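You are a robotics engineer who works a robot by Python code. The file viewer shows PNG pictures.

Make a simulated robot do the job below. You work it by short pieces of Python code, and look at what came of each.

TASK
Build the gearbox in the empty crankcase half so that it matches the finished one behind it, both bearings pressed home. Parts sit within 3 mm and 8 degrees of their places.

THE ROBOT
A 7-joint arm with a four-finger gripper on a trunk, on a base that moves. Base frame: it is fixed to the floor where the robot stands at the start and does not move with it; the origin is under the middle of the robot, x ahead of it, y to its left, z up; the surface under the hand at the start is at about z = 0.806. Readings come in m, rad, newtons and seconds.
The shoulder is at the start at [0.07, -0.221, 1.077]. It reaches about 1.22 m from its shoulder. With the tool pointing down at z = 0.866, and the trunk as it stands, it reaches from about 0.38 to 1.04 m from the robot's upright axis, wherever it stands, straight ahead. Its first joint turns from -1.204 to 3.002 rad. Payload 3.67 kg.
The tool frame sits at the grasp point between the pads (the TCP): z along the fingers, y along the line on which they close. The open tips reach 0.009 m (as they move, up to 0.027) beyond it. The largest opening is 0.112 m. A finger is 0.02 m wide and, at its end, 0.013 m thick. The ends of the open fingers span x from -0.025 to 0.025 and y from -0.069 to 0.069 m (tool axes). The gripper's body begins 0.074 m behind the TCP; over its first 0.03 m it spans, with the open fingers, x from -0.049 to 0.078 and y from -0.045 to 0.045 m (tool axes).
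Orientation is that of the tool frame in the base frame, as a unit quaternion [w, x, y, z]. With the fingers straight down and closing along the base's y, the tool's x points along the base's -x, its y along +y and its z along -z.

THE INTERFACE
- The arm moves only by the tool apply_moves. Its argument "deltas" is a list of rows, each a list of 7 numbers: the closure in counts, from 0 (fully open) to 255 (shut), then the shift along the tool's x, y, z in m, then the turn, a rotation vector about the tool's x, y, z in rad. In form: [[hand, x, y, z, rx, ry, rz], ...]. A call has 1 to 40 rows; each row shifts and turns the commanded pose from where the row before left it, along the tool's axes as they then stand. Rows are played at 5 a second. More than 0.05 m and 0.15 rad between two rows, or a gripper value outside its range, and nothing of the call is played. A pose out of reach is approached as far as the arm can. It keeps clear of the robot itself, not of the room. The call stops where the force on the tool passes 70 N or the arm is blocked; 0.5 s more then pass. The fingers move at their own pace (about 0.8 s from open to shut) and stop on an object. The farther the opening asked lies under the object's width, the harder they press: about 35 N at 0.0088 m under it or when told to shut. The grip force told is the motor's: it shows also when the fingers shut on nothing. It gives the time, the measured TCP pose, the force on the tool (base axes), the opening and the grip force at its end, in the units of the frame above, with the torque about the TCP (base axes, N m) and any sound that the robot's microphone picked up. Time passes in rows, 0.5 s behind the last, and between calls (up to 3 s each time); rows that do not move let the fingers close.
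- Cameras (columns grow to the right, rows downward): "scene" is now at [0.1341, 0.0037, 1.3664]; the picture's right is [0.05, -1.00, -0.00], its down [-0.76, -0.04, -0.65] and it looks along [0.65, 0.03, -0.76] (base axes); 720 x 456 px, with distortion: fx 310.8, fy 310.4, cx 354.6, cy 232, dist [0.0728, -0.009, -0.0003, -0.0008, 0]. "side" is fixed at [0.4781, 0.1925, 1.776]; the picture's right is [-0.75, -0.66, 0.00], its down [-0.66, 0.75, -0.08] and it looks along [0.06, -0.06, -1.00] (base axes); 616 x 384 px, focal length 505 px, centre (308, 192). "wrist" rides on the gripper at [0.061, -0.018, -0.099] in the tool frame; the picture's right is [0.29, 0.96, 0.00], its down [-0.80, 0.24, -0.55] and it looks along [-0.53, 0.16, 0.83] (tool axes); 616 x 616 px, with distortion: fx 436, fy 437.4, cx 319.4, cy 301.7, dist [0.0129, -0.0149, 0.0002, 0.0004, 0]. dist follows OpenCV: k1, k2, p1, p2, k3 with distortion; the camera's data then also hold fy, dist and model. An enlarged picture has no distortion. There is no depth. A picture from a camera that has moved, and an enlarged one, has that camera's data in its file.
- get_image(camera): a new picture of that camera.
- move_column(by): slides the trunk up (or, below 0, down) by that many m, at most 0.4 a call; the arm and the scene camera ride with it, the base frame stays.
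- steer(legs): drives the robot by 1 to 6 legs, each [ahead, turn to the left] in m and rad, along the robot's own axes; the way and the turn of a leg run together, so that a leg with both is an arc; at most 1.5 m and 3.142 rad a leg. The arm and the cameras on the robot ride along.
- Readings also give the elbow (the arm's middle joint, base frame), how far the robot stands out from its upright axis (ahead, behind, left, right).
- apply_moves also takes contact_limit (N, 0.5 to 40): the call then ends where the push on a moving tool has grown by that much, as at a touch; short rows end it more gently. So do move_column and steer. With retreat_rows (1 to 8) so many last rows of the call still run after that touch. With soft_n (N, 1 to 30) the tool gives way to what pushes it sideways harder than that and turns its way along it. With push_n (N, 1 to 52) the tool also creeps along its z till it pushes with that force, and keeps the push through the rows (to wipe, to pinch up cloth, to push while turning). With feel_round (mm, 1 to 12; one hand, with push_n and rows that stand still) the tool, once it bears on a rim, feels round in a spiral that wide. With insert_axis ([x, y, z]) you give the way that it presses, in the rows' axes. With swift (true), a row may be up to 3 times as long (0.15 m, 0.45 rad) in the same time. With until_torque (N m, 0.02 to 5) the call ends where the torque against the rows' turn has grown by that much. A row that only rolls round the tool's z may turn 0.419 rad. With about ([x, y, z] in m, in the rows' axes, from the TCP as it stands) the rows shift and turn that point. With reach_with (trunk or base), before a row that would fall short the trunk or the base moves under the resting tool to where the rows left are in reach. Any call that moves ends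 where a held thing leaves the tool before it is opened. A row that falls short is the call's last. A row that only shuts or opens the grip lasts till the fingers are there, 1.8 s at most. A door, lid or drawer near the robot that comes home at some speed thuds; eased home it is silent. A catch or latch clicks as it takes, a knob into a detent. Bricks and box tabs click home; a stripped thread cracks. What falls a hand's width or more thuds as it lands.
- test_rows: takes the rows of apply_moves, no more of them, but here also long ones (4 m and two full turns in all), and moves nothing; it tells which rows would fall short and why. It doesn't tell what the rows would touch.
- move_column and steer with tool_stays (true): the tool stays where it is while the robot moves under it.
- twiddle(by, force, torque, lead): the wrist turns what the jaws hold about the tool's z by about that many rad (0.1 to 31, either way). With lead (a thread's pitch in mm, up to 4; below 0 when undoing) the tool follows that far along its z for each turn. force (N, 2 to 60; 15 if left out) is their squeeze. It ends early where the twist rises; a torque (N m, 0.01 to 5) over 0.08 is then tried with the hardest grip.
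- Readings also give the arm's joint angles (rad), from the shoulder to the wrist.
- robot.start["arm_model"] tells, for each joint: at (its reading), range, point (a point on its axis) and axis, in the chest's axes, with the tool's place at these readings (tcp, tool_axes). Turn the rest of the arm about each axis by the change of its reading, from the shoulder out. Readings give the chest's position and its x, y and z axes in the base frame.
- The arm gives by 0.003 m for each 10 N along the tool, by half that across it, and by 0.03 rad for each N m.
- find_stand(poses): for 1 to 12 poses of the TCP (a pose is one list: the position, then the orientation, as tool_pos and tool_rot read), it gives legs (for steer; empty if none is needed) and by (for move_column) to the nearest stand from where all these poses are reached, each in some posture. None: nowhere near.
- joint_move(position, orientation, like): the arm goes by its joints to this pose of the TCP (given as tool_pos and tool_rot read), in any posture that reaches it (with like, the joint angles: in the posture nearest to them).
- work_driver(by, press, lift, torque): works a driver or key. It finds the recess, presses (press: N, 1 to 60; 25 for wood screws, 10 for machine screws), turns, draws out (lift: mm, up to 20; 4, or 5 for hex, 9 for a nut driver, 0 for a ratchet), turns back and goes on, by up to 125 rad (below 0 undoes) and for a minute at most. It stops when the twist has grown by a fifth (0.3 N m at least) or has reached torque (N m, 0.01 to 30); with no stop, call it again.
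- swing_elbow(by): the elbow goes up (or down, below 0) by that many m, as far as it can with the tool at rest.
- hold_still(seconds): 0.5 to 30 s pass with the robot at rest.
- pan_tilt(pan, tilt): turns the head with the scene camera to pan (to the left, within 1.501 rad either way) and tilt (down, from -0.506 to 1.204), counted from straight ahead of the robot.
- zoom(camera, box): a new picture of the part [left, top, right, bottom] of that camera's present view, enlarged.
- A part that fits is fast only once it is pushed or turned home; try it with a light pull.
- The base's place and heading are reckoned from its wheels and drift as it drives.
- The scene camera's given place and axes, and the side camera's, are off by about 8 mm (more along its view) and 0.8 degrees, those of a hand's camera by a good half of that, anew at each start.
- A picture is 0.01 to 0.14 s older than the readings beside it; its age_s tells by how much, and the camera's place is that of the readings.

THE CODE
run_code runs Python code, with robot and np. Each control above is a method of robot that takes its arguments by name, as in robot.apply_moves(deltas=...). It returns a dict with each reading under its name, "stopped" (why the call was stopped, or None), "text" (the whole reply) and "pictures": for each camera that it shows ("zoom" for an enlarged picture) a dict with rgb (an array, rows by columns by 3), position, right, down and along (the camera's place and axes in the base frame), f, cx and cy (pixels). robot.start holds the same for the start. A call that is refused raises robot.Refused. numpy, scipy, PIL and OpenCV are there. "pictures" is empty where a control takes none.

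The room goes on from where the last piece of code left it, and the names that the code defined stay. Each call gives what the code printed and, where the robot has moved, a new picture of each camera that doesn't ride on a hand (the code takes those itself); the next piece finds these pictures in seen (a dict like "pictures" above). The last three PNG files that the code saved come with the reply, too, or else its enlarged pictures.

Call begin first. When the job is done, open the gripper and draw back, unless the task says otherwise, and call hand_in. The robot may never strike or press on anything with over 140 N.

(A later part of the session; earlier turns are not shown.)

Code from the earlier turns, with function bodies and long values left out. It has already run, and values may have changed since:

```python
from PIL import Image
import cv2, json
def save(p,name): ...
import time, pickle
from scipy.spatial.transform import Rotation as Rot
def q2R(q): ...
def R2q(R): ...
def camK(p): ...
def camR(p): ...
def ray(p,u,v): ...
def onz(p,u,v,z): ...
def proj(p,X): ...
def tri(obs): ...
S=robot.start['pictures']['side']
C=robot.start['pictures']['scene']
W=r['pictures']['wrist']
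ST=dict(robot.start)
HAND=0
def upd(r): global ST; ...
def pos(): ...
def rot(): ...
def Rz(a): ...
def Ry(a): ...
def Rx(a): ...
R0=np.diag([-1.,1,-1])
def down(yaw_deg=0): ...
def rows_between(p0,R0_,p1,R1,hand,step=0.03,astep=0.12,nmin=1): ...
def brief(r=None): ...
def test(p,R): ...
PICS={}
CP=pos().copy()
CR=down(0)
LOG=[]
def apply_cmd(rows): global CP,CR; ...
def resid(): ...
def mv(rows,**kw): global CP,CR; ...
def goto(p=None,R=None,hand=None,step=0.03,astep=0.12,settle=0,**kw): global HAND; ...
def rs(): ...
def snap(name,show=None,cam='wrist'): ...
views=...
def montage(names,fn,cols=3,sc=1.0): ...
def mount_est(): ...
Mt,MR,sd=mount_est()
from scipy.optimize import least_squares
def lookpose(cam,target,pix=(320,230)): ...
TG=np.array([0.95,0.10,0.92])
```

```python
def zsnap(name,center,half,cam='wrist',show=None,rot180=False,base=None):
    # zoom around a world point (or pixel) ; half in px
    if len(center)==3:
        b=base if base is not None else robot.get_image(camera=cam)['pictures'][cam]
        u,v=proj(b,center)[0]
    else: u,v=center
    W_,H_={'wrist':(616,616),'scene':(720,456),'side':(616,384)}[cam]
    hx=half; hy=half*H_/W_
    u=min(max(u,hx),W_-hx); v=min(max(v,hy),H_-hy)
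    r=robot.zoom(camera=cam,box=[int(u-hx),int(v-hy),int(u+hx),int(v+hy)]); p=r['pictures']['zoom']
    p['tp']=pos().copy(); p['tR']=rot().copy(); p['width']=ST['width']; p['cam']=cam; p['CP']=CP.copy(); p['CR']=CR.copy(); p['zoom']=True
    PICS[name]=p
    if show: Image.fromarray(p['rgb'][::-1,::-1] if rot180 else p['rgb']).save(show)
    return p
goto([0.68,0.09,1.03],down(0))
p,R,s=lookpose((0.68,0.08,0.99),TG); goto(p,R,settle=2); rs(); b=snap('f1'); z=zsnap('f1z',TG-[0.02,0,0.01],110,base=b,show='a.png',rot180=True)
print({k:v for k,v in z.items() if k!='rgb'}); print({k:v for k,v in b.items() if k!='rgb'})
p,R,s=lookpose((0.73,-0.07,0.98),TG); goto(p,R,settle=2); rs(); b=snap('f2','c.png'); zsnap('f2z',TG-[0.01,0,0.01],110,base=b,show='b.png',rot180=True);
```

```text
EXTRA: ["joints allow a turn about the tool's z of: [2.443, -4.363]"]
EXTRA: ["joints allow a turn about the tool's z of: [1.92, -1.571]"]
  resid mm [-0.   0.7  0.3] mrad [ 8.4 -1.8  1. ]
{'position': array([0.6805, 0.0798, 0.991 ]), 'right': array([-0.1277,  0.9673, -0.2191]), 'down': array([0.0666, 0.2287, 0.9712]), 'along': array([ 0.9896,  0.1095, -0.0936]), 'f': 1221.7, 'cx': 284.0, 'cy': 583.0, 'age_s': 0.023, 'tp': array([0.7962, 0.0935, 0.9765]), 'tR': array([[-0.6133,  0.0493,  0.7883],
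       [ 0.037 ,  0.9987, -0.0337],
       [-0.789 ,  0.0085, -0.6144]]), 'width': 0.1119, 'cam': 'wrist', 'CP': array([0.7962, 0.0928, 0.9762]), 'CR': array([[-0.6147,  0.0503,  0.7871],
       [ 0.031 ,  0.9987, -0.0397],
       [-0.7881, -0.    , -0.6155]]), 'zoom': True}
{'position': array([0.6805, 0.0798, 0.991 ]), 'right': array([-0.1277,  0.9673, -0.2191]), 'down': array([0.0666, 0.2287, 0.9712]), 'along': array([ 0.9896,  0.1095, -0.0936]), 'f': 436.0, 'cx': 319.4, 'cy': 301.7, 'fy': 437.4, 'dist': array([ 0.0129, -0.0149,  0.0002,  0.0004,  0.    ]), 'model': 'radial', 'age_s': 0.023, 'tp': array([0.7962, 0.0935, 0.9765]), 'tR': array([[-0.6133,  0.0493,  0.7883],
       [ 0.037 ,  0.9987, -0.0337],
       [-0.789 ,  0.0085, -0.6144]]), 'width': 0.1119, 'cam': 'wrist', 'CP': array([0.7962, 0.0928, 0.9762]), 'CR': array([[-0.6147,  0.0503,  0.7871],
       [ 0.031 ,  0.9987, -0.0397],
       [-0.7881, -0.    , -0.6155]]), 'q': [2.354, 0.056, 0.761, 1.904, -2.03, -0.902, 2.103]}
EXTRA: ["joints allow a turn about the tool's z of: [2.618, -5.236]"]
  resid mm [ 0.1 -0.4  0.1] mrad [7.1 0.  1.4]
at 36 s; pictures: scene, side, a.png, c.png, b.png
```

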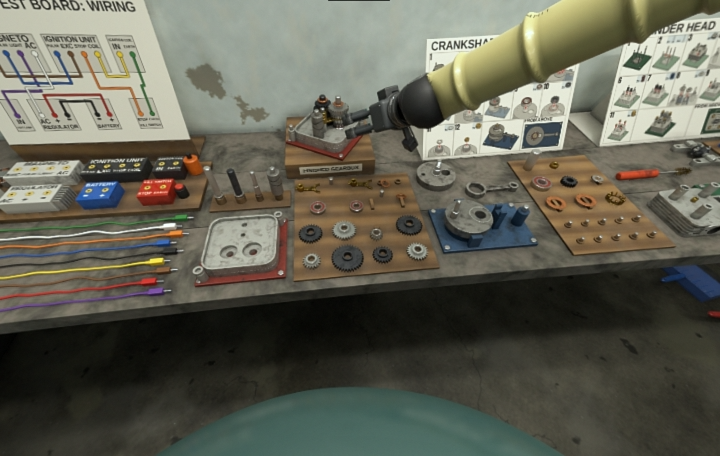

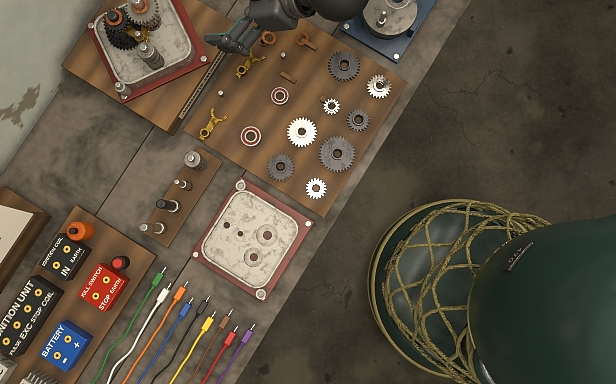

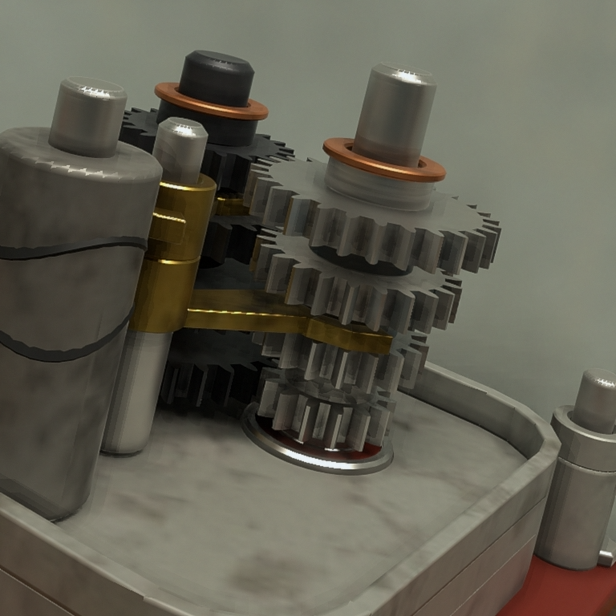

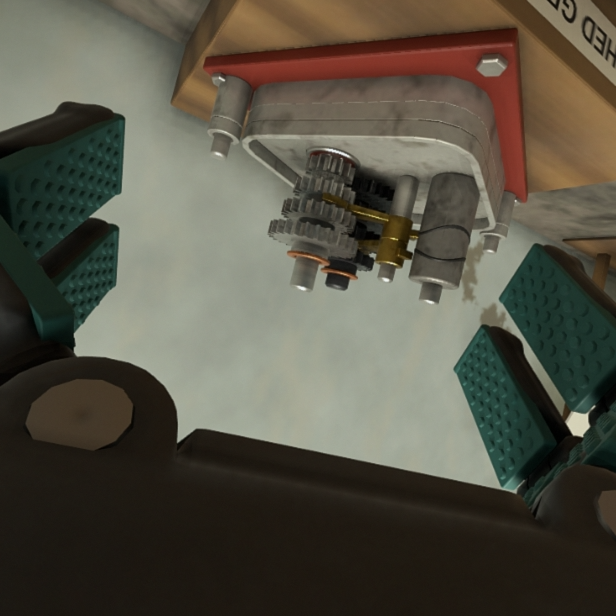

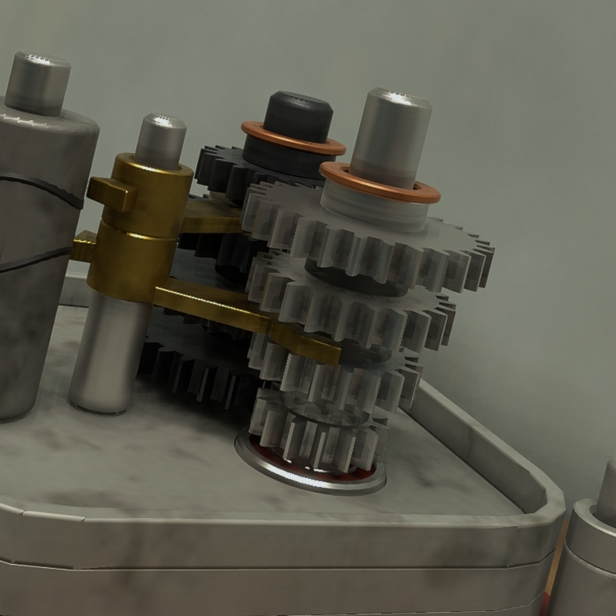

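```python
_mv=mv
def mv(rows,**kw):
    global CP,CR
    r=upd(robot.apply_moves(deltas=rows,**kw))
    special=any(k in kw for k in('push_n','soft_n','feel_round','about'))
    if r.get('stopped') or special:
        print('>> stopped:',r.get('stopped')); 
        CP=pos().copy()
        if special: CR=rot().copy()
    else:
        apply_cmd(rows); LOG.append((CP.copy(),CR.copy(),pos(),rot()))
    extra=[l for l in r['text'].split('\n') if not any(l.startswith(k) for k in('time','tool_','ft_force','torque','width','grasp_force','joint an','elbow','trunk tr','robot x','stands','chest','head pan','mean force','joints allow'))]
    if extra: print('EXTRA:',extra)
    return r
goto([0.74,0.08,1.08],down(0))
for cam in [(0.80,0.30,1.02),(0.86,0.33,1.02),(0.88,0.33,1.05),(0.90,0.30,1.08),(0.90,0.1,1.2)]:
    p,R,s=lookpose(cam,TG); print(cam,p,s,robot.test_rows(deltas=rows_between(CP,CR,p,R,0,0.1,0.3))['text'][:300])
```

```text
(0.8, 0.3, 1.02) [0.8716 0.211  0.9915] [-60.5562  44.6477] every row is in reach
(0.86, 0.33, 1.02) [0.9052 0.2252 0.991 ] [-76.0682  44.4046] would fall short: row 6 (row 6: joint 2 at its end (1 is at the shoulder); short by 0.007 m and 0.052 rad; no clear posture reaches the last pose from here; it does with the base 0.1 m ahead and 0.0 to the left and the trunk moved by 0.15; it does with the tool turned by [0.419, -0.175, 0.262] rad a
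(0.88, 0.33, 1.05) [0.9155 0.2256 1.0086] [-80.9134  37.9889] would fall short: row 6 (row 6: joint 2 at its end (1 is at the shoulder); short by 0.016 m and 0.105 rad; no clear posture reaches the last pose from here; it does with the base 0.1 m ahead and 0.0 to the left and the trunk moved by 0.15; it does with the tool turned by [0.419, -0.227, 0.227] rad a
(0.9, 0.3, 1.08) [0.9278 0.2018 1.0212] [-84.7011  28.4761] would fall short: row 6 (row 6: joint 2 at its end (1 is at the shoulder); short by 0.007 m and 0.052 rad; the last pose is in reach with the trunk moved by 0.05 m; with reach_with the robot looks for a place from which the rows are in reach)
(0.9, 0.1, 1.2) [0.935  0.0928 1.0878] [-43.051  -15.9495] every row is in reach
at 38 s; pictures: scene, side
```

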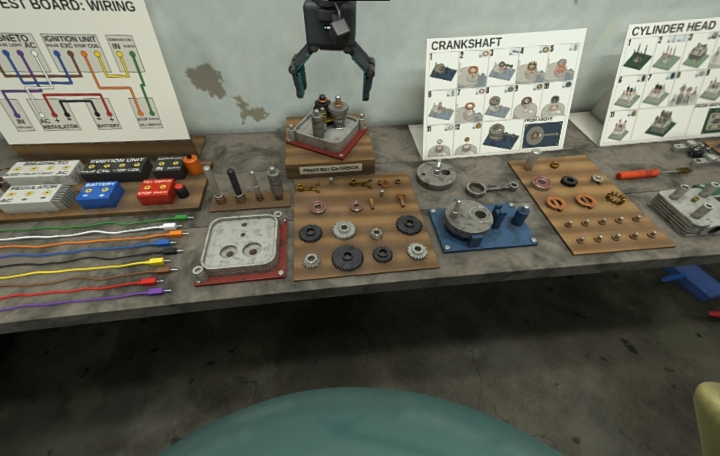

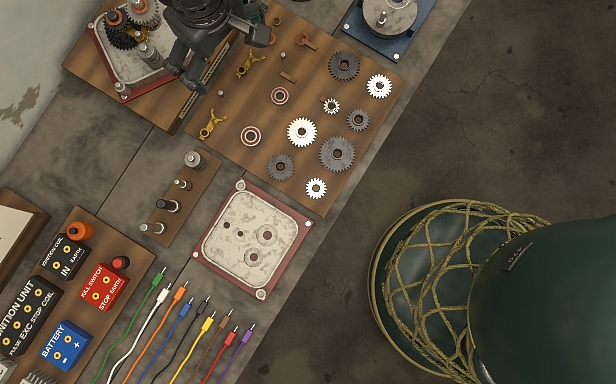

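```python
p,R,s=lookpose((0.81,0.30,1.01),TG)
goto(p+[-0.03,0.02,0.08],R); goto(p,R,settle=2); rs(); b=snap('f3'); zsnap('f3z',TG-[0.01,-0.02,0.01],110,base=b,show='a.png',rot180=True)
goto(p+[-0.03,0.0,0.10],R)
goto([0.90,0.11,1.08],down(0),settle=2); rs(); b=snap('f4','c.png'); zsnap('f4z',TG-[0.01,-0.02,0.0],110,base=b,show='b.png',rot180=True); brief()
```

```text
resid mm [0.2 0.2 1.3] mrad [ 7.1 -4.5  1.7]
  resid mm [-0.1  0.3  1. ] mrad [10. -2.  4.]
pos [0.8999 0.1103 1.081 ] z_ax [ 0.002  0.01  -1.   ] yaw 0.2 F [0.0, -0.7, -0.2] T [-0.03, -0.03, -0.01] w 0.1119 g 0.0 stop None
at 48 s; pictures: scene, side, a.png, c.png, b.png
```

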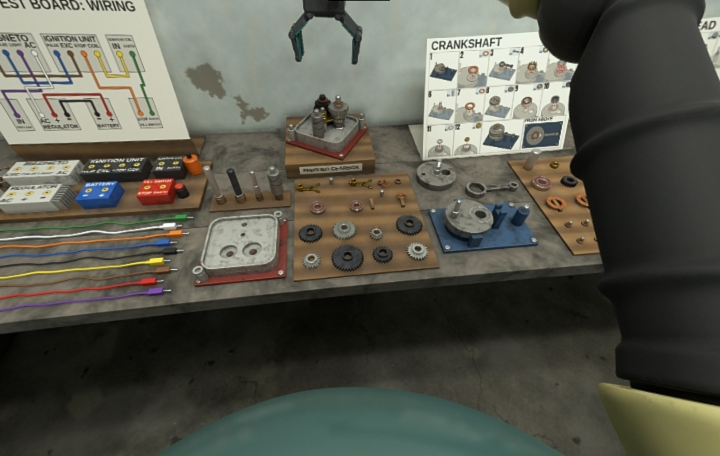

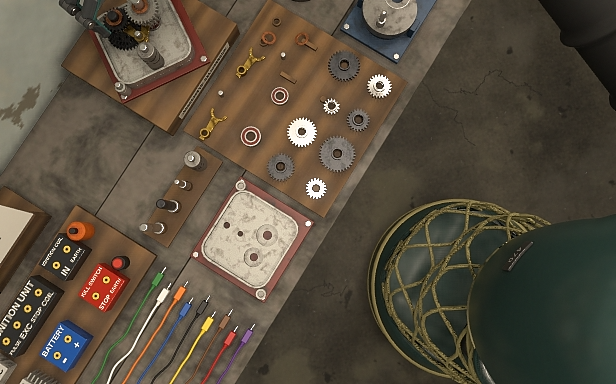

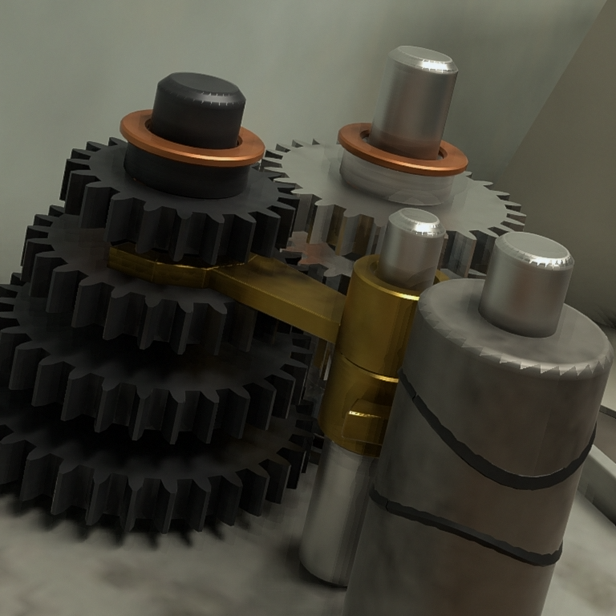

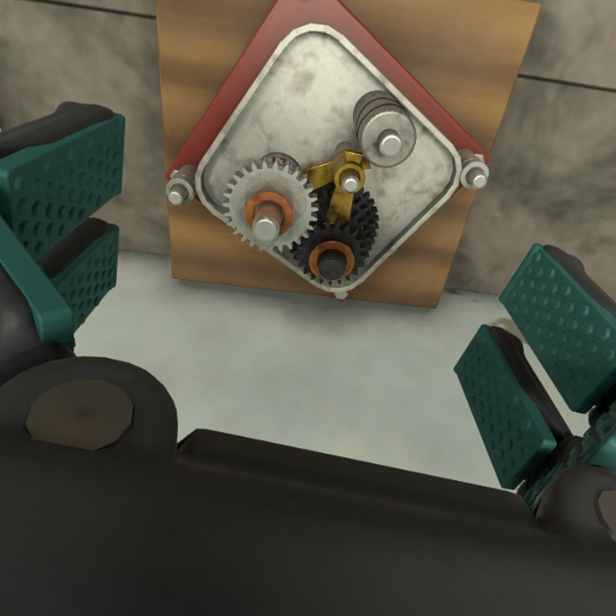

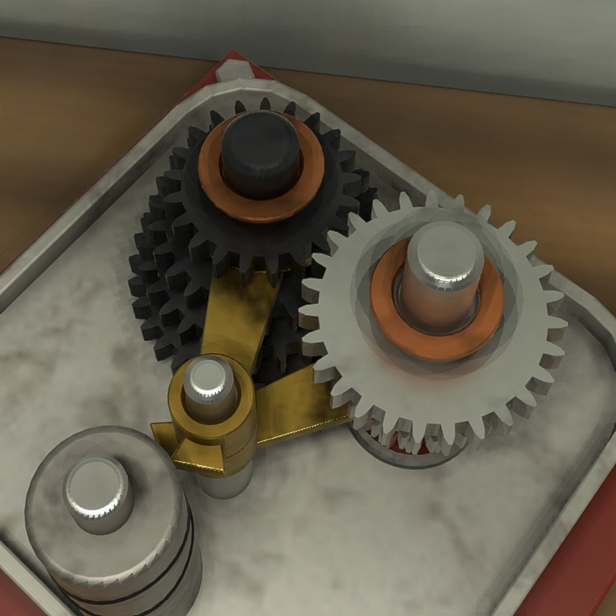

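```python
goto([0.70,0.08,1.08],down(0)); 
for n,p in PICS.items():
    if p.get('zoom'): continue
    t=p['tR'].T@(p['position']-p['tp']); rv=Rot.from_matrix(MR.T@p['tR'].T@camR(p)).as_rotvec()
    print(n,np.round(t*1000,1),np.round(rv*1000,1))
# gripper mask
st=np.stack([cv2.cvtColor(p['rgb'],cv2.COLOR_RGB2GRAY).astype(float) for n,p in PICS.items() if not p.get('zoom')])
mask=np.full((616,616),255,np.uint8)
cv2.fillPoly(mask,[np.array([[0,110],[60,92],[132,105],[130,290],[85,345],[150,355],[185,420],[510,480],[445,370],[490,310],[495,280],[540,232],[616,262],[616,616],[0,616]])],0)
sift=cv2.SIFT_create(nfeatures=4000,contrastThreshold=0.008)
def feats(p):
    if 'kp' not in p:
        g=cv2.cvtColor(p['rgb'],cv2.COLOR_RGB2GRAY); g=cv2.resize(g,None,fx=2,fy=2,interpolation=cv2.INTER_CUBIC)
        m=cv2.resize(mask,None,fx=2,fy=2) if not p.get('zoom') else None
        k,d=sift.detectAndCompute(g,m); p['kp']=(np.array([x.pt for x in k])+0.5)/2-0.5-0.125; p['de']=d
    return p['kp'],p['de']
names=[n for n,p in PICS.items() if not p.get('zoom')]
for n in names: print(n,len(feats(PICS[n])[0]),end='; ')
```

```text
s0 [  58.2  -20.8 -100.3] [-0.8  1.9  1.8]
t1 [ 61.1 -20.2 -99.1] [-1.5  5.2  1.7]
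t2 [ 60.2 -20.1 -99.6] [ 1.7 -1.2 -0.2]
c0 [ 61.  -20.1 -99.8] [-2.4 -0.2 -0.7]
c1 [ 63.8 -17.7 -98.8] [-0.1 -1.3  0. ]
c2 [ 60.5 -19.8 -99.5] [ 2.1 -0.6  0.3]
c3 [ 59.9 -17.4 -98.8] [0.4 0.3 3.1]
c4 [ 58.5 -17.  -99.2] [0.  0.1 0.3]
c5 [ 60.  -17.1 -99.2] [-0.8  0.1  0.2]
c6 [  60.7  -18.  -100.5] [-1.7  0.1 -1.3]
c7 [ 59.6 -19.9 -99.5] [-0.6  1.1 -0.8]
c8 [ 60.6 -19.1 -99.6] [ 0.3 -0.3 -2.5]
c9 [ 58.3 -18.  -99.2] [ 1.2  1.6 -0.2]
c10 [ 60.7 -16.7 -99.5] [ 0.7 -1.4 -0. ]
f1 [ 59.  -19.3 -99.7] [ 2.4 -1.8 -0.1]
f2 [ 60.2 -18.7 -98.9] [ 0.8 -1.8 -0.9]
f3 [ 63.6 -19.3 -98.9] [ 0.4  0.2 -2.8]
f4 [ 60.3 -19.7 -98. ] [ 1.3 -0.3 -0.8]
s0 3121; t1 2895; t2 2820; c0 2392; c1 2283; c2 2693; c3 2559; c4 2730; c5 2781; c6 2933; c7 2087; c8 2185; c9 2261; c10 2335; f1 2034; f2 2087; f3 2587; f4 1999;
at 50 s; pictures: scene, side
```

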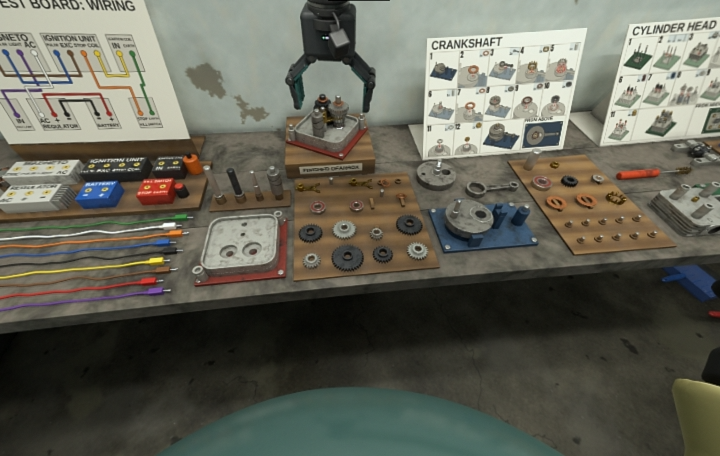

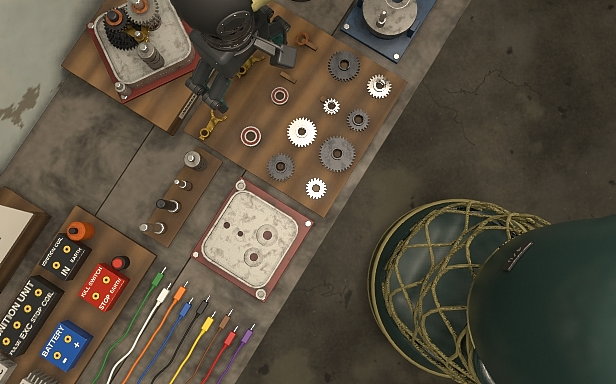

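```python
import itertools
from scipy.sparse import lil_matrix
def norm_pts(p,uv):
    K,d=camK(p); return cv2.undistortPoints(np.asarray(uv,float).reshape(-1,1,2),K,d).reshape(-1,2)
def tri2(o1,d1,o2,d2):
    # d: Nx3 unit
    b=o2-o1; c=np.sum(d1*d2,1); den=1-c*c
    t1=(d1@b-c*(d2@b))/den; t2=(c*(d1@b)-d2@b)/den
    X1=o1+d1*t1[:,None]; X2=o2+d2*t2[:,None]
    return (X1+X2)/2,np.linalg.norm(X1-X2,axis=1),t1,t2
def rays(p,uv,R=None):
    n=norm_pts(p,uv); w=np.c_[n,np.ones(len(n))]@(camR(p) if R is None else R).T; return w/np.linalg.norm(w,axis=1)[:,None]
bf=cv2.BFMatcher()
MATCH={}
def match(a,b):
    pa,pb=PICS[a],PICS[b]; ka,da=feats(pa); kb,db=feats(pb)
    m=bf.knnMatch(da,db,k=2); m=[x[0] for x in m if x[0].distance<0.8*x[1].distance]
    if len(m)<12: return None
    ia=np.array([x.queryIdx for x in m]); ib=np.array([x.trainIdx for x in m])
    X,e,t1,t2=tri2(pa['position'],rays(pa,ka[ia]),pb['position'],rays(pb,kb[ib]))
    ok=(e<0.012)&(t1>0.1)&(t2>0.1)&(X[:,2]>0.76)&(X[:,2]<0.98)
    ia,ib=ia[ok],ib[ok]
    if len(ia)<12: return None
    E,inl=cv2.findEssentialMat(norm_pts(pa,ka[ia]),norm_pts(pb,kb[ib]),np.eye(3),cv2.RANSAC,0.999,1.0/436)
    if E is None: return None
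    inl=inl.ravel()>0
    if inl.sum()<12: return None
    return ia[inl],ib[inl]
t0=time.time()
for a,b in itertools.combinations(names,2):
    m=match(a,b)
    if m is not None: MATCH[(a,b)]=m
print(time.time()-t0,{k:len(v[0]) for k,v in MATCH.items()})
```

```text
49.67149519920349 {('s0', 't1'): 43, ('s0', 'c8'): 29, ('s0', 'c9'): 14, ('s0', 'c10'): 22, ('t1', 't2'): 41, ('t1', 'c0'): 30, ('t1', 'c1'): 31, ('t1', 'c2'): 30, ('t1', 'c3'): 44, ('t1', 'c4'): 74, ('t1', 'c5'): 98, ('t1', 'c6'): 128, ('t1', 'c7'): 47, ('t1', 'c8'): 363, ('t1', 'c9'): 44, ('t1', 'c10'): 24, ('t2', 'c0'): 293, ('t2', 'c1'): 179, ('t2', 'c2'): 131, ('t2', 'c3'): 146, ('t2', 'c4'): 106, ('t2', 'c5'): 91, ('t2', 'c6'): 149, ('t2', 'c9'): 12, ('c0', 'c1'): 111, ('c0', 'c2'): 145, ('c0', 'c3'): 114, ('c0', 'c4'): 92, ('c0', 'c5'): 77, ('c0', 'c6'): 74, ('c1', 'c2'): 248, ('c1', 'c3'): 110, ('c1', 'c4'): 68, ('c1', 'c5'): 73, ('c1', 'c6'): 153, ('c2', 'c3'): 103, ('c2', 'c4'): 89, ('c2', 'c5'): 81, ('c2', 'c6'): 84, ('c3', 'c4'): 246, ('c3', 'c5'): 115, ('c3', 'c6'): 111, ('c4', 'c5'): 101, ('c4', 'c6'): 96, ('c4', 'c9'): 13, ('c4', 'c10'): 14, ('c5', 'c6'): 124, ('c5', 'c7'): 13, ('c5', 'c8'): 38, ('c5', 'c9'): 76, ('c5', 'c10'): 40, ('c6', 'c7'): 32, ('c6', 'c8'): 73, ('c6', 'c9'): 27, ('c7', 'c8'): 55, ('c7', 'c9'): 13, ('c8', 'c9'): 33, ('c8', 'c10'): 14, ('c9', 'c10'): 118, ('f1', 'f2'): 40, ('f1', 'f3'): 12, ('f2', 'f3'): 14}
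at 50 s; pictures: none, as the robot has not moved
```

```python
import scipy.sparse as sp, scipy.sparse.linalg as spl
def build_tracks(MATCH,use):
    par={}
    def find(x):
        while par.setdefault(x,x)!=x:
            par[x]=par[par[x]]; x=par[x]
        return x
    for (a,b),(ia,ib) in MATCH.items():
        if a in use and b in use:
            for i,j in zip(ia,ib):
                ka=(a,)+tuple(np.round(PICS[a]['kp'][i],2)); kb=(b,)+tuple(np.round(PICS[b]['kp'][j],2))
                par[find(ka)]=find(kb)
    G={}
    for x in list(par): G.setdefault(find(x),[]).append(x)
    return [g for g in G.values() if len(set(x[0] for x in g))==len(g)]
def skew(v):
    v=np.atleast_2d(v); S_=np.zeros((len(v),3,3)); S_[:,0,1]=-v[:,2];S_[:,0,2]=v[:,1];S_[:,1,0]=v[:,2];S_[:,1,2]=-v[:,0];S_[:,2,0]=-v[:,1];S_[:,2,1]=v[:,0]; return S_
def BA(use,tracks,prior,sp_=0.001,sr=0.003,iters=12):
    idx={n:i for i,n in enumerate(use)}; nc=len(use)
    oc=[];op=[];ou=[];of=[];X=[]
    for t,g in enumerate(tracks):
        X.append(tri([(PICS[n],u,v) for n,u,v in g]))
        for n,u,v in g: oc.append(idx[n]);op.append(t);ou.append(norm_pts(PICS[n],[[u,v]])[0]);of.append(PICS[n]['f'])
    oc,op,ou,of,X=map(np.array,(oc,op,ou,of,X))
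    P0=np.array([prior[n][0] for n in use]);R0_=np.array([prior[n][1] for n in use])
    P=P0.copy();R=R0_.copy(); ht=np.zeros(3);hR=np.eye(3); no=len(oc); npnt=len(X)
    for it in range(iters):
        c=np.einsum('nji,nj->ni',R[oc],X[op]-P[oc]); r=(c[:,:2]/c[:,2:]-ou)*of[:,None]
        e=np.linalg.norm(r,axis=1); sc=[20,10,5,2,1][it] if it<5 else 0.5
        w=1/np.sqrt(1+(e/sc)**2)/0.4
        D=np.zeros((no,2,3));D[:,0,0]=D[:,1,1]=1/c[:,2];D[:,:,2]=-c[:,:2]/c[:,2:]**2;D*=(of*w)[:,None,None]
        JX=D@np.transpose(R[oc],(0,2,1)); JR=D@skew(c)
        rows=np.repeat(np.arange(2*no).reshape(no,2,1),9,2); cols=np.concatenate([oc[:,None]*6+np.arange(6),6*nc+6+op[:,None]*3+np.arange(3)],1)[:,None,:].repeat(2,1)
        J=sp.csr_matrix((np.concatenate([-JX,JR,JX],2).ravel(),(rows.ravel(),cols.ravel())),shape=(2*no,6*nc+6+3*npnt))
        J2=lil_matrix((6*nc+6,J.shape[1])); r2=np.zeros(6*nc+6)
        for i in range(nc):
            r2[6*i:6*i+3]=(P[i]-P0[i]-R0_[i]@ht)/sp_; J2[6*i:6*i+3,6*i:6*i+3]=np.eye(3)/sp_; J2[6*i:6*i+3,6*nc:6*nc+3]=-R0_[i]/sp_
            r2[6*i+3:6*i+6]=Rot.from_matrix((R0_[i]@hR).T@R[i]).as_rotvec()/sr; J2[6*i+3:6*i+6,6*i+3:6*i+6]=np.eye(3)/sr; J2[6*i+3:6*i+6,6*nc+3:6*nc+6]=-np.eye(3)/sr
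        r2[6*nc:6*nc+3]=ht/0.005; J2[6*nc:6*nc+3,6*nc:6*nc+3]=np.eye(3)/0.005
        Jf=sp.vstack([J,J2.tocsr()]); rf=np.r_[(r*w[:,None]).ravel(),r2]
        Hh=(Jf.T@Jf+sp.eye(Jf.shape[1])*1.0).tocsc(); dx=-spl.spsolve(Hh,Jf.T@rf)
        for i in range(nc): P[i]+=dx[6*i:6*i+3]; R[i]=R[i]@Rot.from_rotvec(dx[6*i+3:6*i+6]).as_matrix()
        ht=ht+dx[6*nc:6*nc+3]; hR=hR@Rot.from_rotvec(dx[6*nc+3:6*nc+6]).as_matrix(); X=X+dx[6*nc+6:].reshape(-1,3)
    res=np.c_[r2[:6*nc].reshape(nc,6)[:,:3]*sp_,r2[:6*nc].reshape(nc,6)[:,3:]*sr]*1000
    return dict(P=P,R=R,ht=ht,hR=hR,X=X,e=e,res=res,op=op,oc=oc,use=use)
use=['s0','t1','t2']+['c%d'%i for i in range(11)]
tracks=build_tracks(MATCH,use); print(len(tracks))
pr1={n:(PICS[n]['position'],camR(PICS[n])) for n in use}
pr2={n:(PICS[n]['tp']+PICS[n]['tR']@Mt,PICS[n]['tR']@MR) for n in use}
for pr in(pr1,pr2):
    B=BA(use,tracks,pr); print('median px',np.median(B['e']),'ht',B['ht']*1000,'hr',Rot.from_matrix(B['hR']).as_rotvec()*1000); print(np.round(B['res'],1)); print(B['res'].std(0))
use3=use[3:]; pr3={n:(PICS[n]['CP']+PICS[n]['CR']@Mt,PICS[n]['CR']@MR) for n in use3}
B=BA(use3,build_tracks(MATCH,use3),pr3); print('median px',np.median(B['e']),'ht',B['ht']*1000,'hr',Rot.from_matrix(B['hR']).as_rotvec()*1000); print(np.round(B['res'],1)); print(B['res'].std(0))
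```

```text
2030
median px 0.15366150456181277 ht [0.8369 1.347  0.9024] hr [ -3.9346  -1.842  -13.4025]
[[-0.3 -0.  -0.5 -0.3  0.6 -1.4]
 [ 0.1  0.   0.4  0.5 -1.3 -0.2]
 [-0.4  1.   0.4 -0.6  1.1 -0.3]
 [-0.2 -0.   0.2  1.5  1.8  0.8]
 [ 1.2  0.6  0.5  1.2  0.9 -0.4]
 [-0.5 -0.8  0.3  0.1  1.1 -0.9]
 [-0.6 -0.6  0.4 -0.3  1.4 -0.2]
 [ 0.4  0.7  0.2 -0.2 -1.1  1.3]
 [-0.5 -0.4  0.3  1.  -0.7 -1.3]
 [-0.2 -0.9 -0.7  0.3 -1.7  1. ]
 [ 0.4  0.2 -0.7  0.2 -1.  -0.5]
 [ 0.4  0.5 -0.7 -0.2 -1.3  1.2]
 [ 0.2  0.2 -0.3 -1.5  0.8  1.4]
 [ 0.  -0.5  0.3 -1.6 -0.6 -0.5]]
[0.4823 0.5651 0.4546 0.8742 1.161  0.9219]
median px 0.15392022069086128 ht [1.9767 0.7296 1.0262] hr [ -3.8433  -2.839  -11.3785]
[[ 0.3 -0.3  0.  -1.8  0.1 -0.2]
 [-0.8 -0.5  0.2 -0.3  3.2  1.2]
 [ 0.1  0.1  0.5  1.4 -0.1 -0.6]
 [-0.4 -0.9  0.7 -0.4  1.5  0.2]
 [-1.1 -0.  -0.1  1.2  0.4 -0. ]
 [ 1.   0.8  0.2  1.4  0.3 -0.7]
 [ 0.1  0.1 -0.2  0.4  1.6  2.8]
 [ 0.9 -0.5 -0.1 -0.1 -1.4  1.1]
 [ 0.1  0.4 -0.   0.6 -0.9 -1.3]
 [-0.5  0.3  0.3 -1.2 -1.4 -0.2]
 [ 0.8  0.1 -0.7 -0.3 -0.6 -1.1]
 [-0.1  0.8 -0.4  0.8 -1.7 -1.4]
 [-0.6 -0.7 -0.7 -0.7  1.   0.7]
 [ 0.   0.5  0.4 -0.9 -1.9 -0.6]]
[0.6077 0.5171 0.4016 0.9538 1.4087 1.1011]
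median px 0.1466923021823937 ht [1.2164 1.0256 0.6828] hr [ -4.7615  -0.8588 -13.6934]
[[ 0.2 -0.1 -1.4  1.4 -1.9 -0.2]
 [-0.1  0.1 -0.6 -1.1  0.6 -1.4]
 [ 0.5  0.1  1.1  0.4 -0.6  4.2]
 [-1.1 -0.  -0.4  2.9  1.2  3. ]
 [ 0.4 -0.3 -0.6  0.1 -1.3 -0.1]
 [ 0.5 -0.2  0.3  0.8  0.3  1.6]
 [ 0.1  0.3 -0.3 -1.1  2.5 -2.3]
 [-0.9  0.1  0.3 -0.4  0.8 -0.1]
 [ 0.4  0.1 -0.4 -1.9 -0.9  0.7]
 [ 0.1 -0.6  0.4 -1.1  0.6 -1.3]
 [-0.1  0.6  1.6  0.1 -1.2 -4.1]]
[0.5083 0.3027 0.8092 1.2925 1.2561 2.2362]
at 50 s; pictures: none, as the robot has not moved
```

```python
dR=Rot.from_matrix([l[3]@l[1].T for l in LOG[1:]]).mean(); print(dR.as_rotvec()*1000)
dRm=dR.as_matrix(); res=np.array([l[2]-dRm@l[0] for l in LOG[1:]]); t=res.mean(0); print(np.round((res-t)*1000,1), (res-t).std(0)*1000)
CP=dRm@CP+t; CR=dRm@CR; LOG.clear()
def grip(h,n=1):
    global HAND
    HAND=h; return mv([[h,0,0,0,0,0,0]]*n)
goto([0.56,0.05,1.05],down(0),settle=2); rs()
WID={}
for h in [0,60,120,160,190,210,230,255]:
    grip(h,2); WID[h]=ST['width']; print(h,ST['width'],ST['grasp_force'])
    snap('h%d'%h)
    zsnap('hs%d'%h,pos(),45,cam='scene')
montage(['h%d'%h for h in [60,120,160,190,230,255]],'a.png'); montage(['hs%d'%h for h in [60,120,160,190,230,255]],'b.png')
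```

```text
[ 7.9551 -0.7394  2.0786]
[[ 1.3  0.9  0.1]
 [ 0.   0.2  1.3]
 [-1.3  0.5 -0.1]
 [-0.8  1.  -0.2]
 [ 0.  -0.1  0.8]
 [ 0.2  0.4 -0.1]
 [-2.3  0.1  1. ]
 [ 0.4 -1.   0.9]
 [ 0.2  0.7  1.7]
 [-0.8  0.5  1.5]
 [-1.   0.1  0.8]
 [ 0.3  0.1 -0.8]
 [ 0.3 -1.1 -0.3]
 [ 0.5 -0.2  0.4]
 [ 1.1 -2.1 -2.7]
 [ 0.8 -0.6 -0.8]
 [ 0.3  0.3 -1.3]
 [ 0.4  0.2 -0.3]
 [ 0.3  0.1 -1.8]] [0.8565 0.739  1.1244]
  resid mm [0.8 0.5 0.8] mrad [-2.  0.  2.]
0 0.1119 0.0
60 0.0859 0.0
120 0.0587 0.0
160 0.0421 0.0
190 0.0289 0.0
210 0.0201 0.0
230 0.011 0.0
255 0.0 28.4
at 58 s; pictures: scene, side, a.png
```

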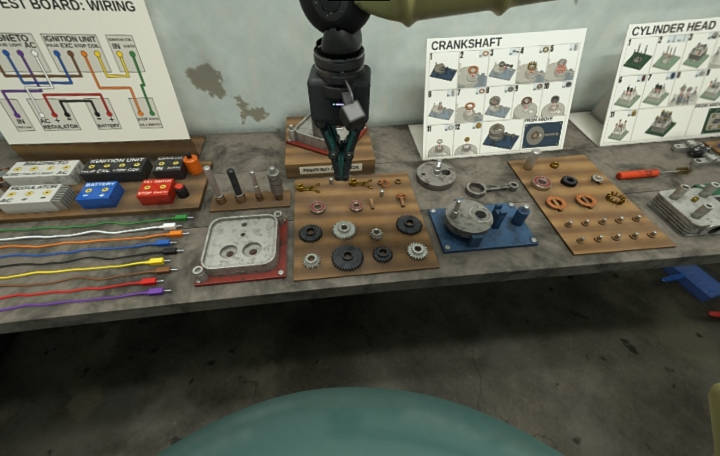

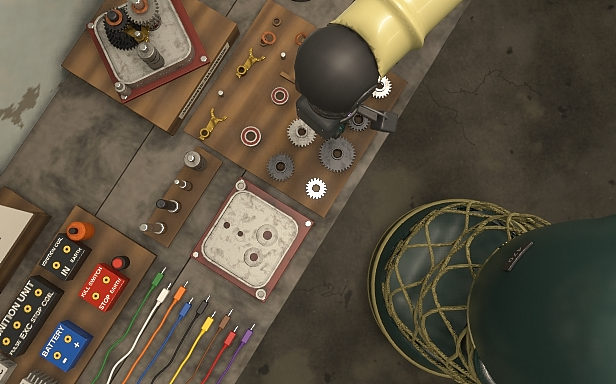

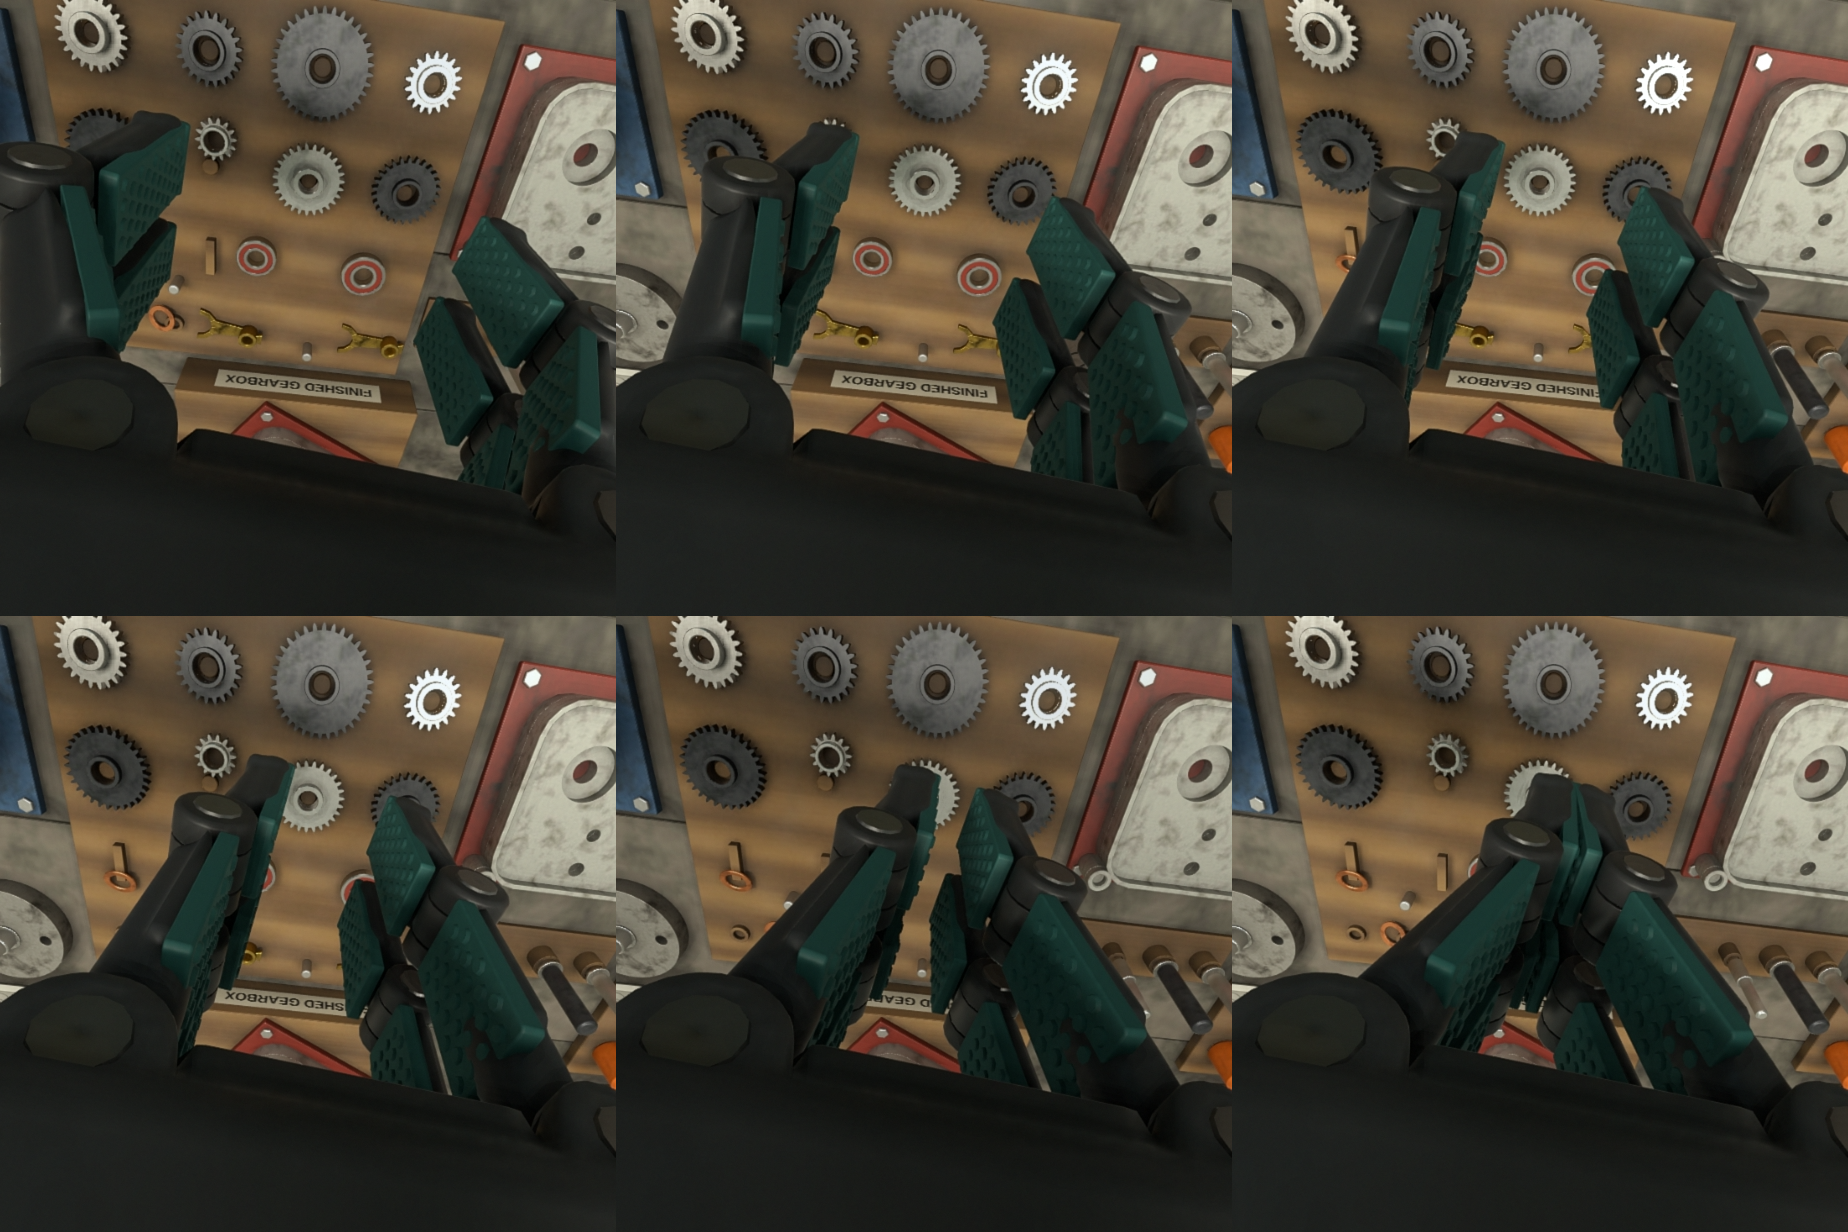

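View /workdir/runs/start0/b.png

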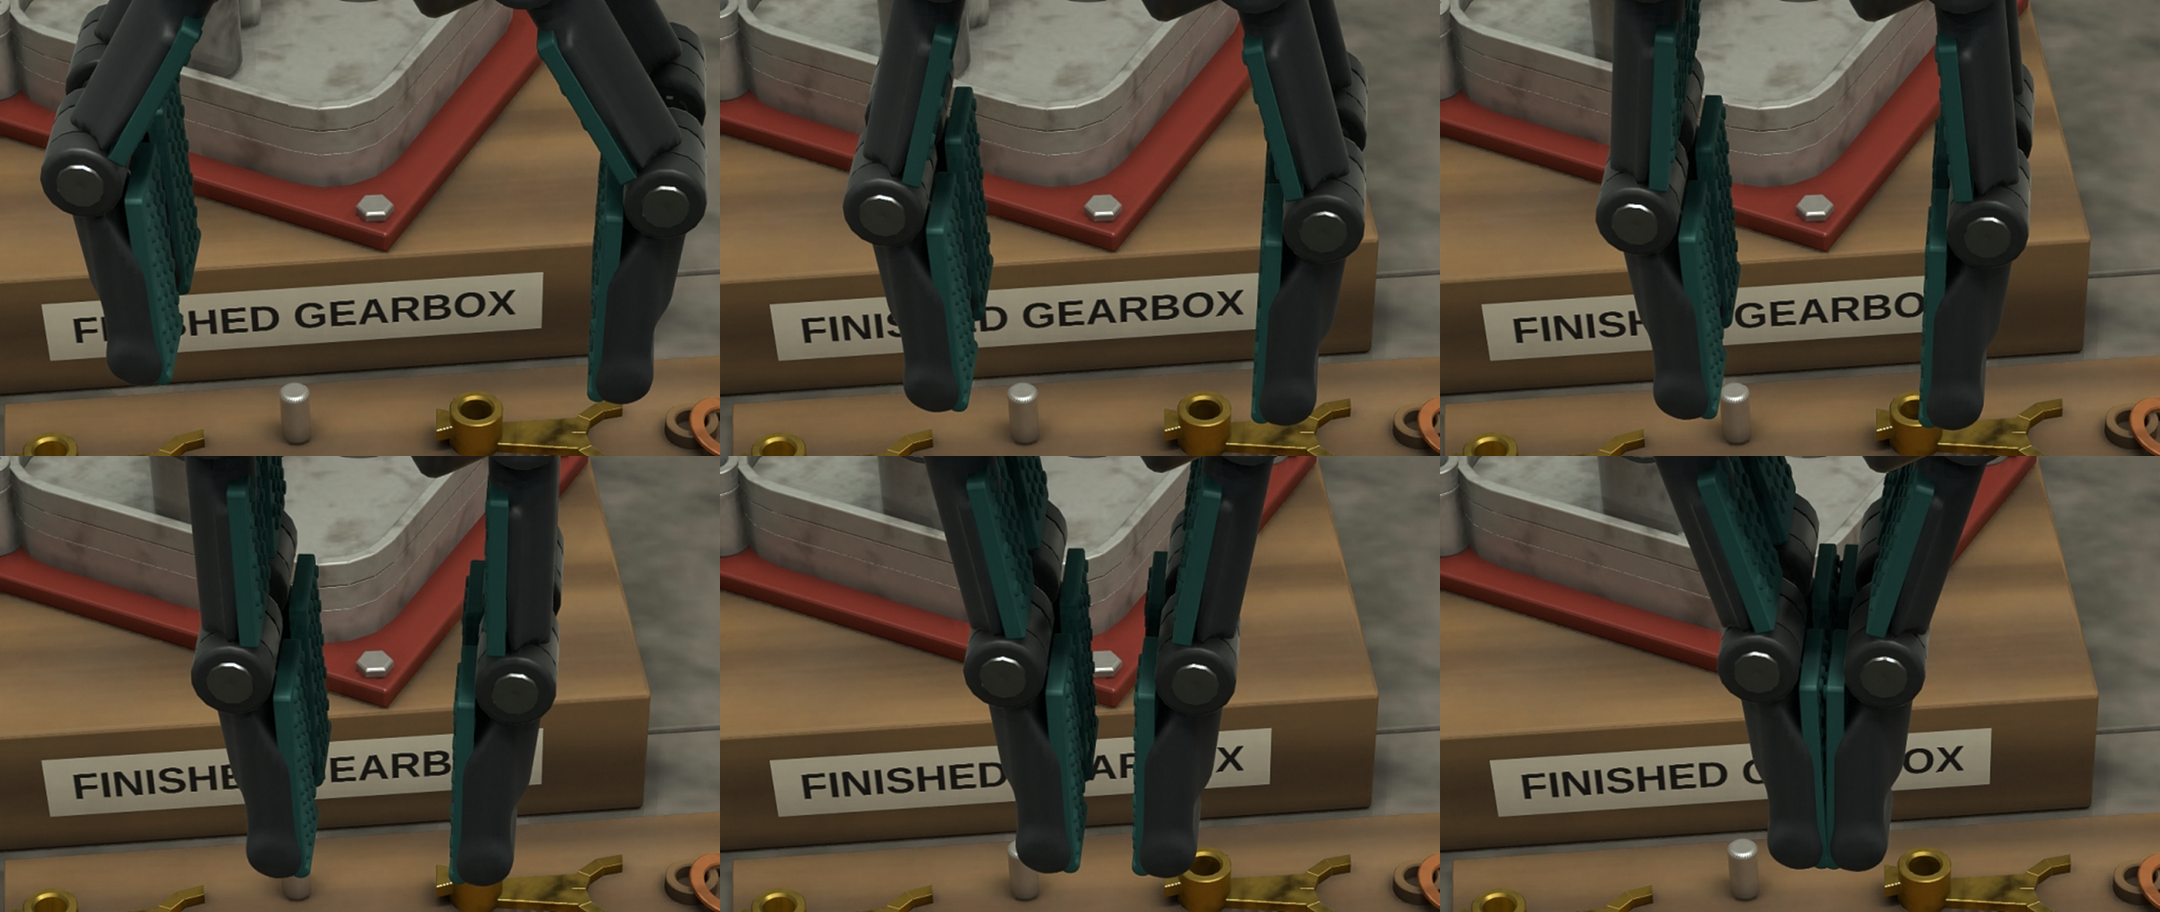

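```python
goto([0.50,0.02,1.15],down(90),hand=200,settle=2); rs()
zsnap('hs90',pos(),45,cam='scene',show='a.png')
goto([0.50,0.02,1.15],down(0),hand=200,settle=2); rs()
zsnap('hw200',(320,260),130,show='b.png');
grip(0,2); 
zsnap('hw0L',(90,210),120); zsnap('hw0R',(520,350),120); montage(['hw0L','hw0R'],'c.png',2)
```

```text
resid mm [0.3 0.6 0.4] mrad [ 0.   5.7 -2.8]
  resid mm [0.5 0.5 0.1] mrad [ 0.  2. -4.]
at 66 s; pictures: scene, side, a.png, b.png, c.png
```

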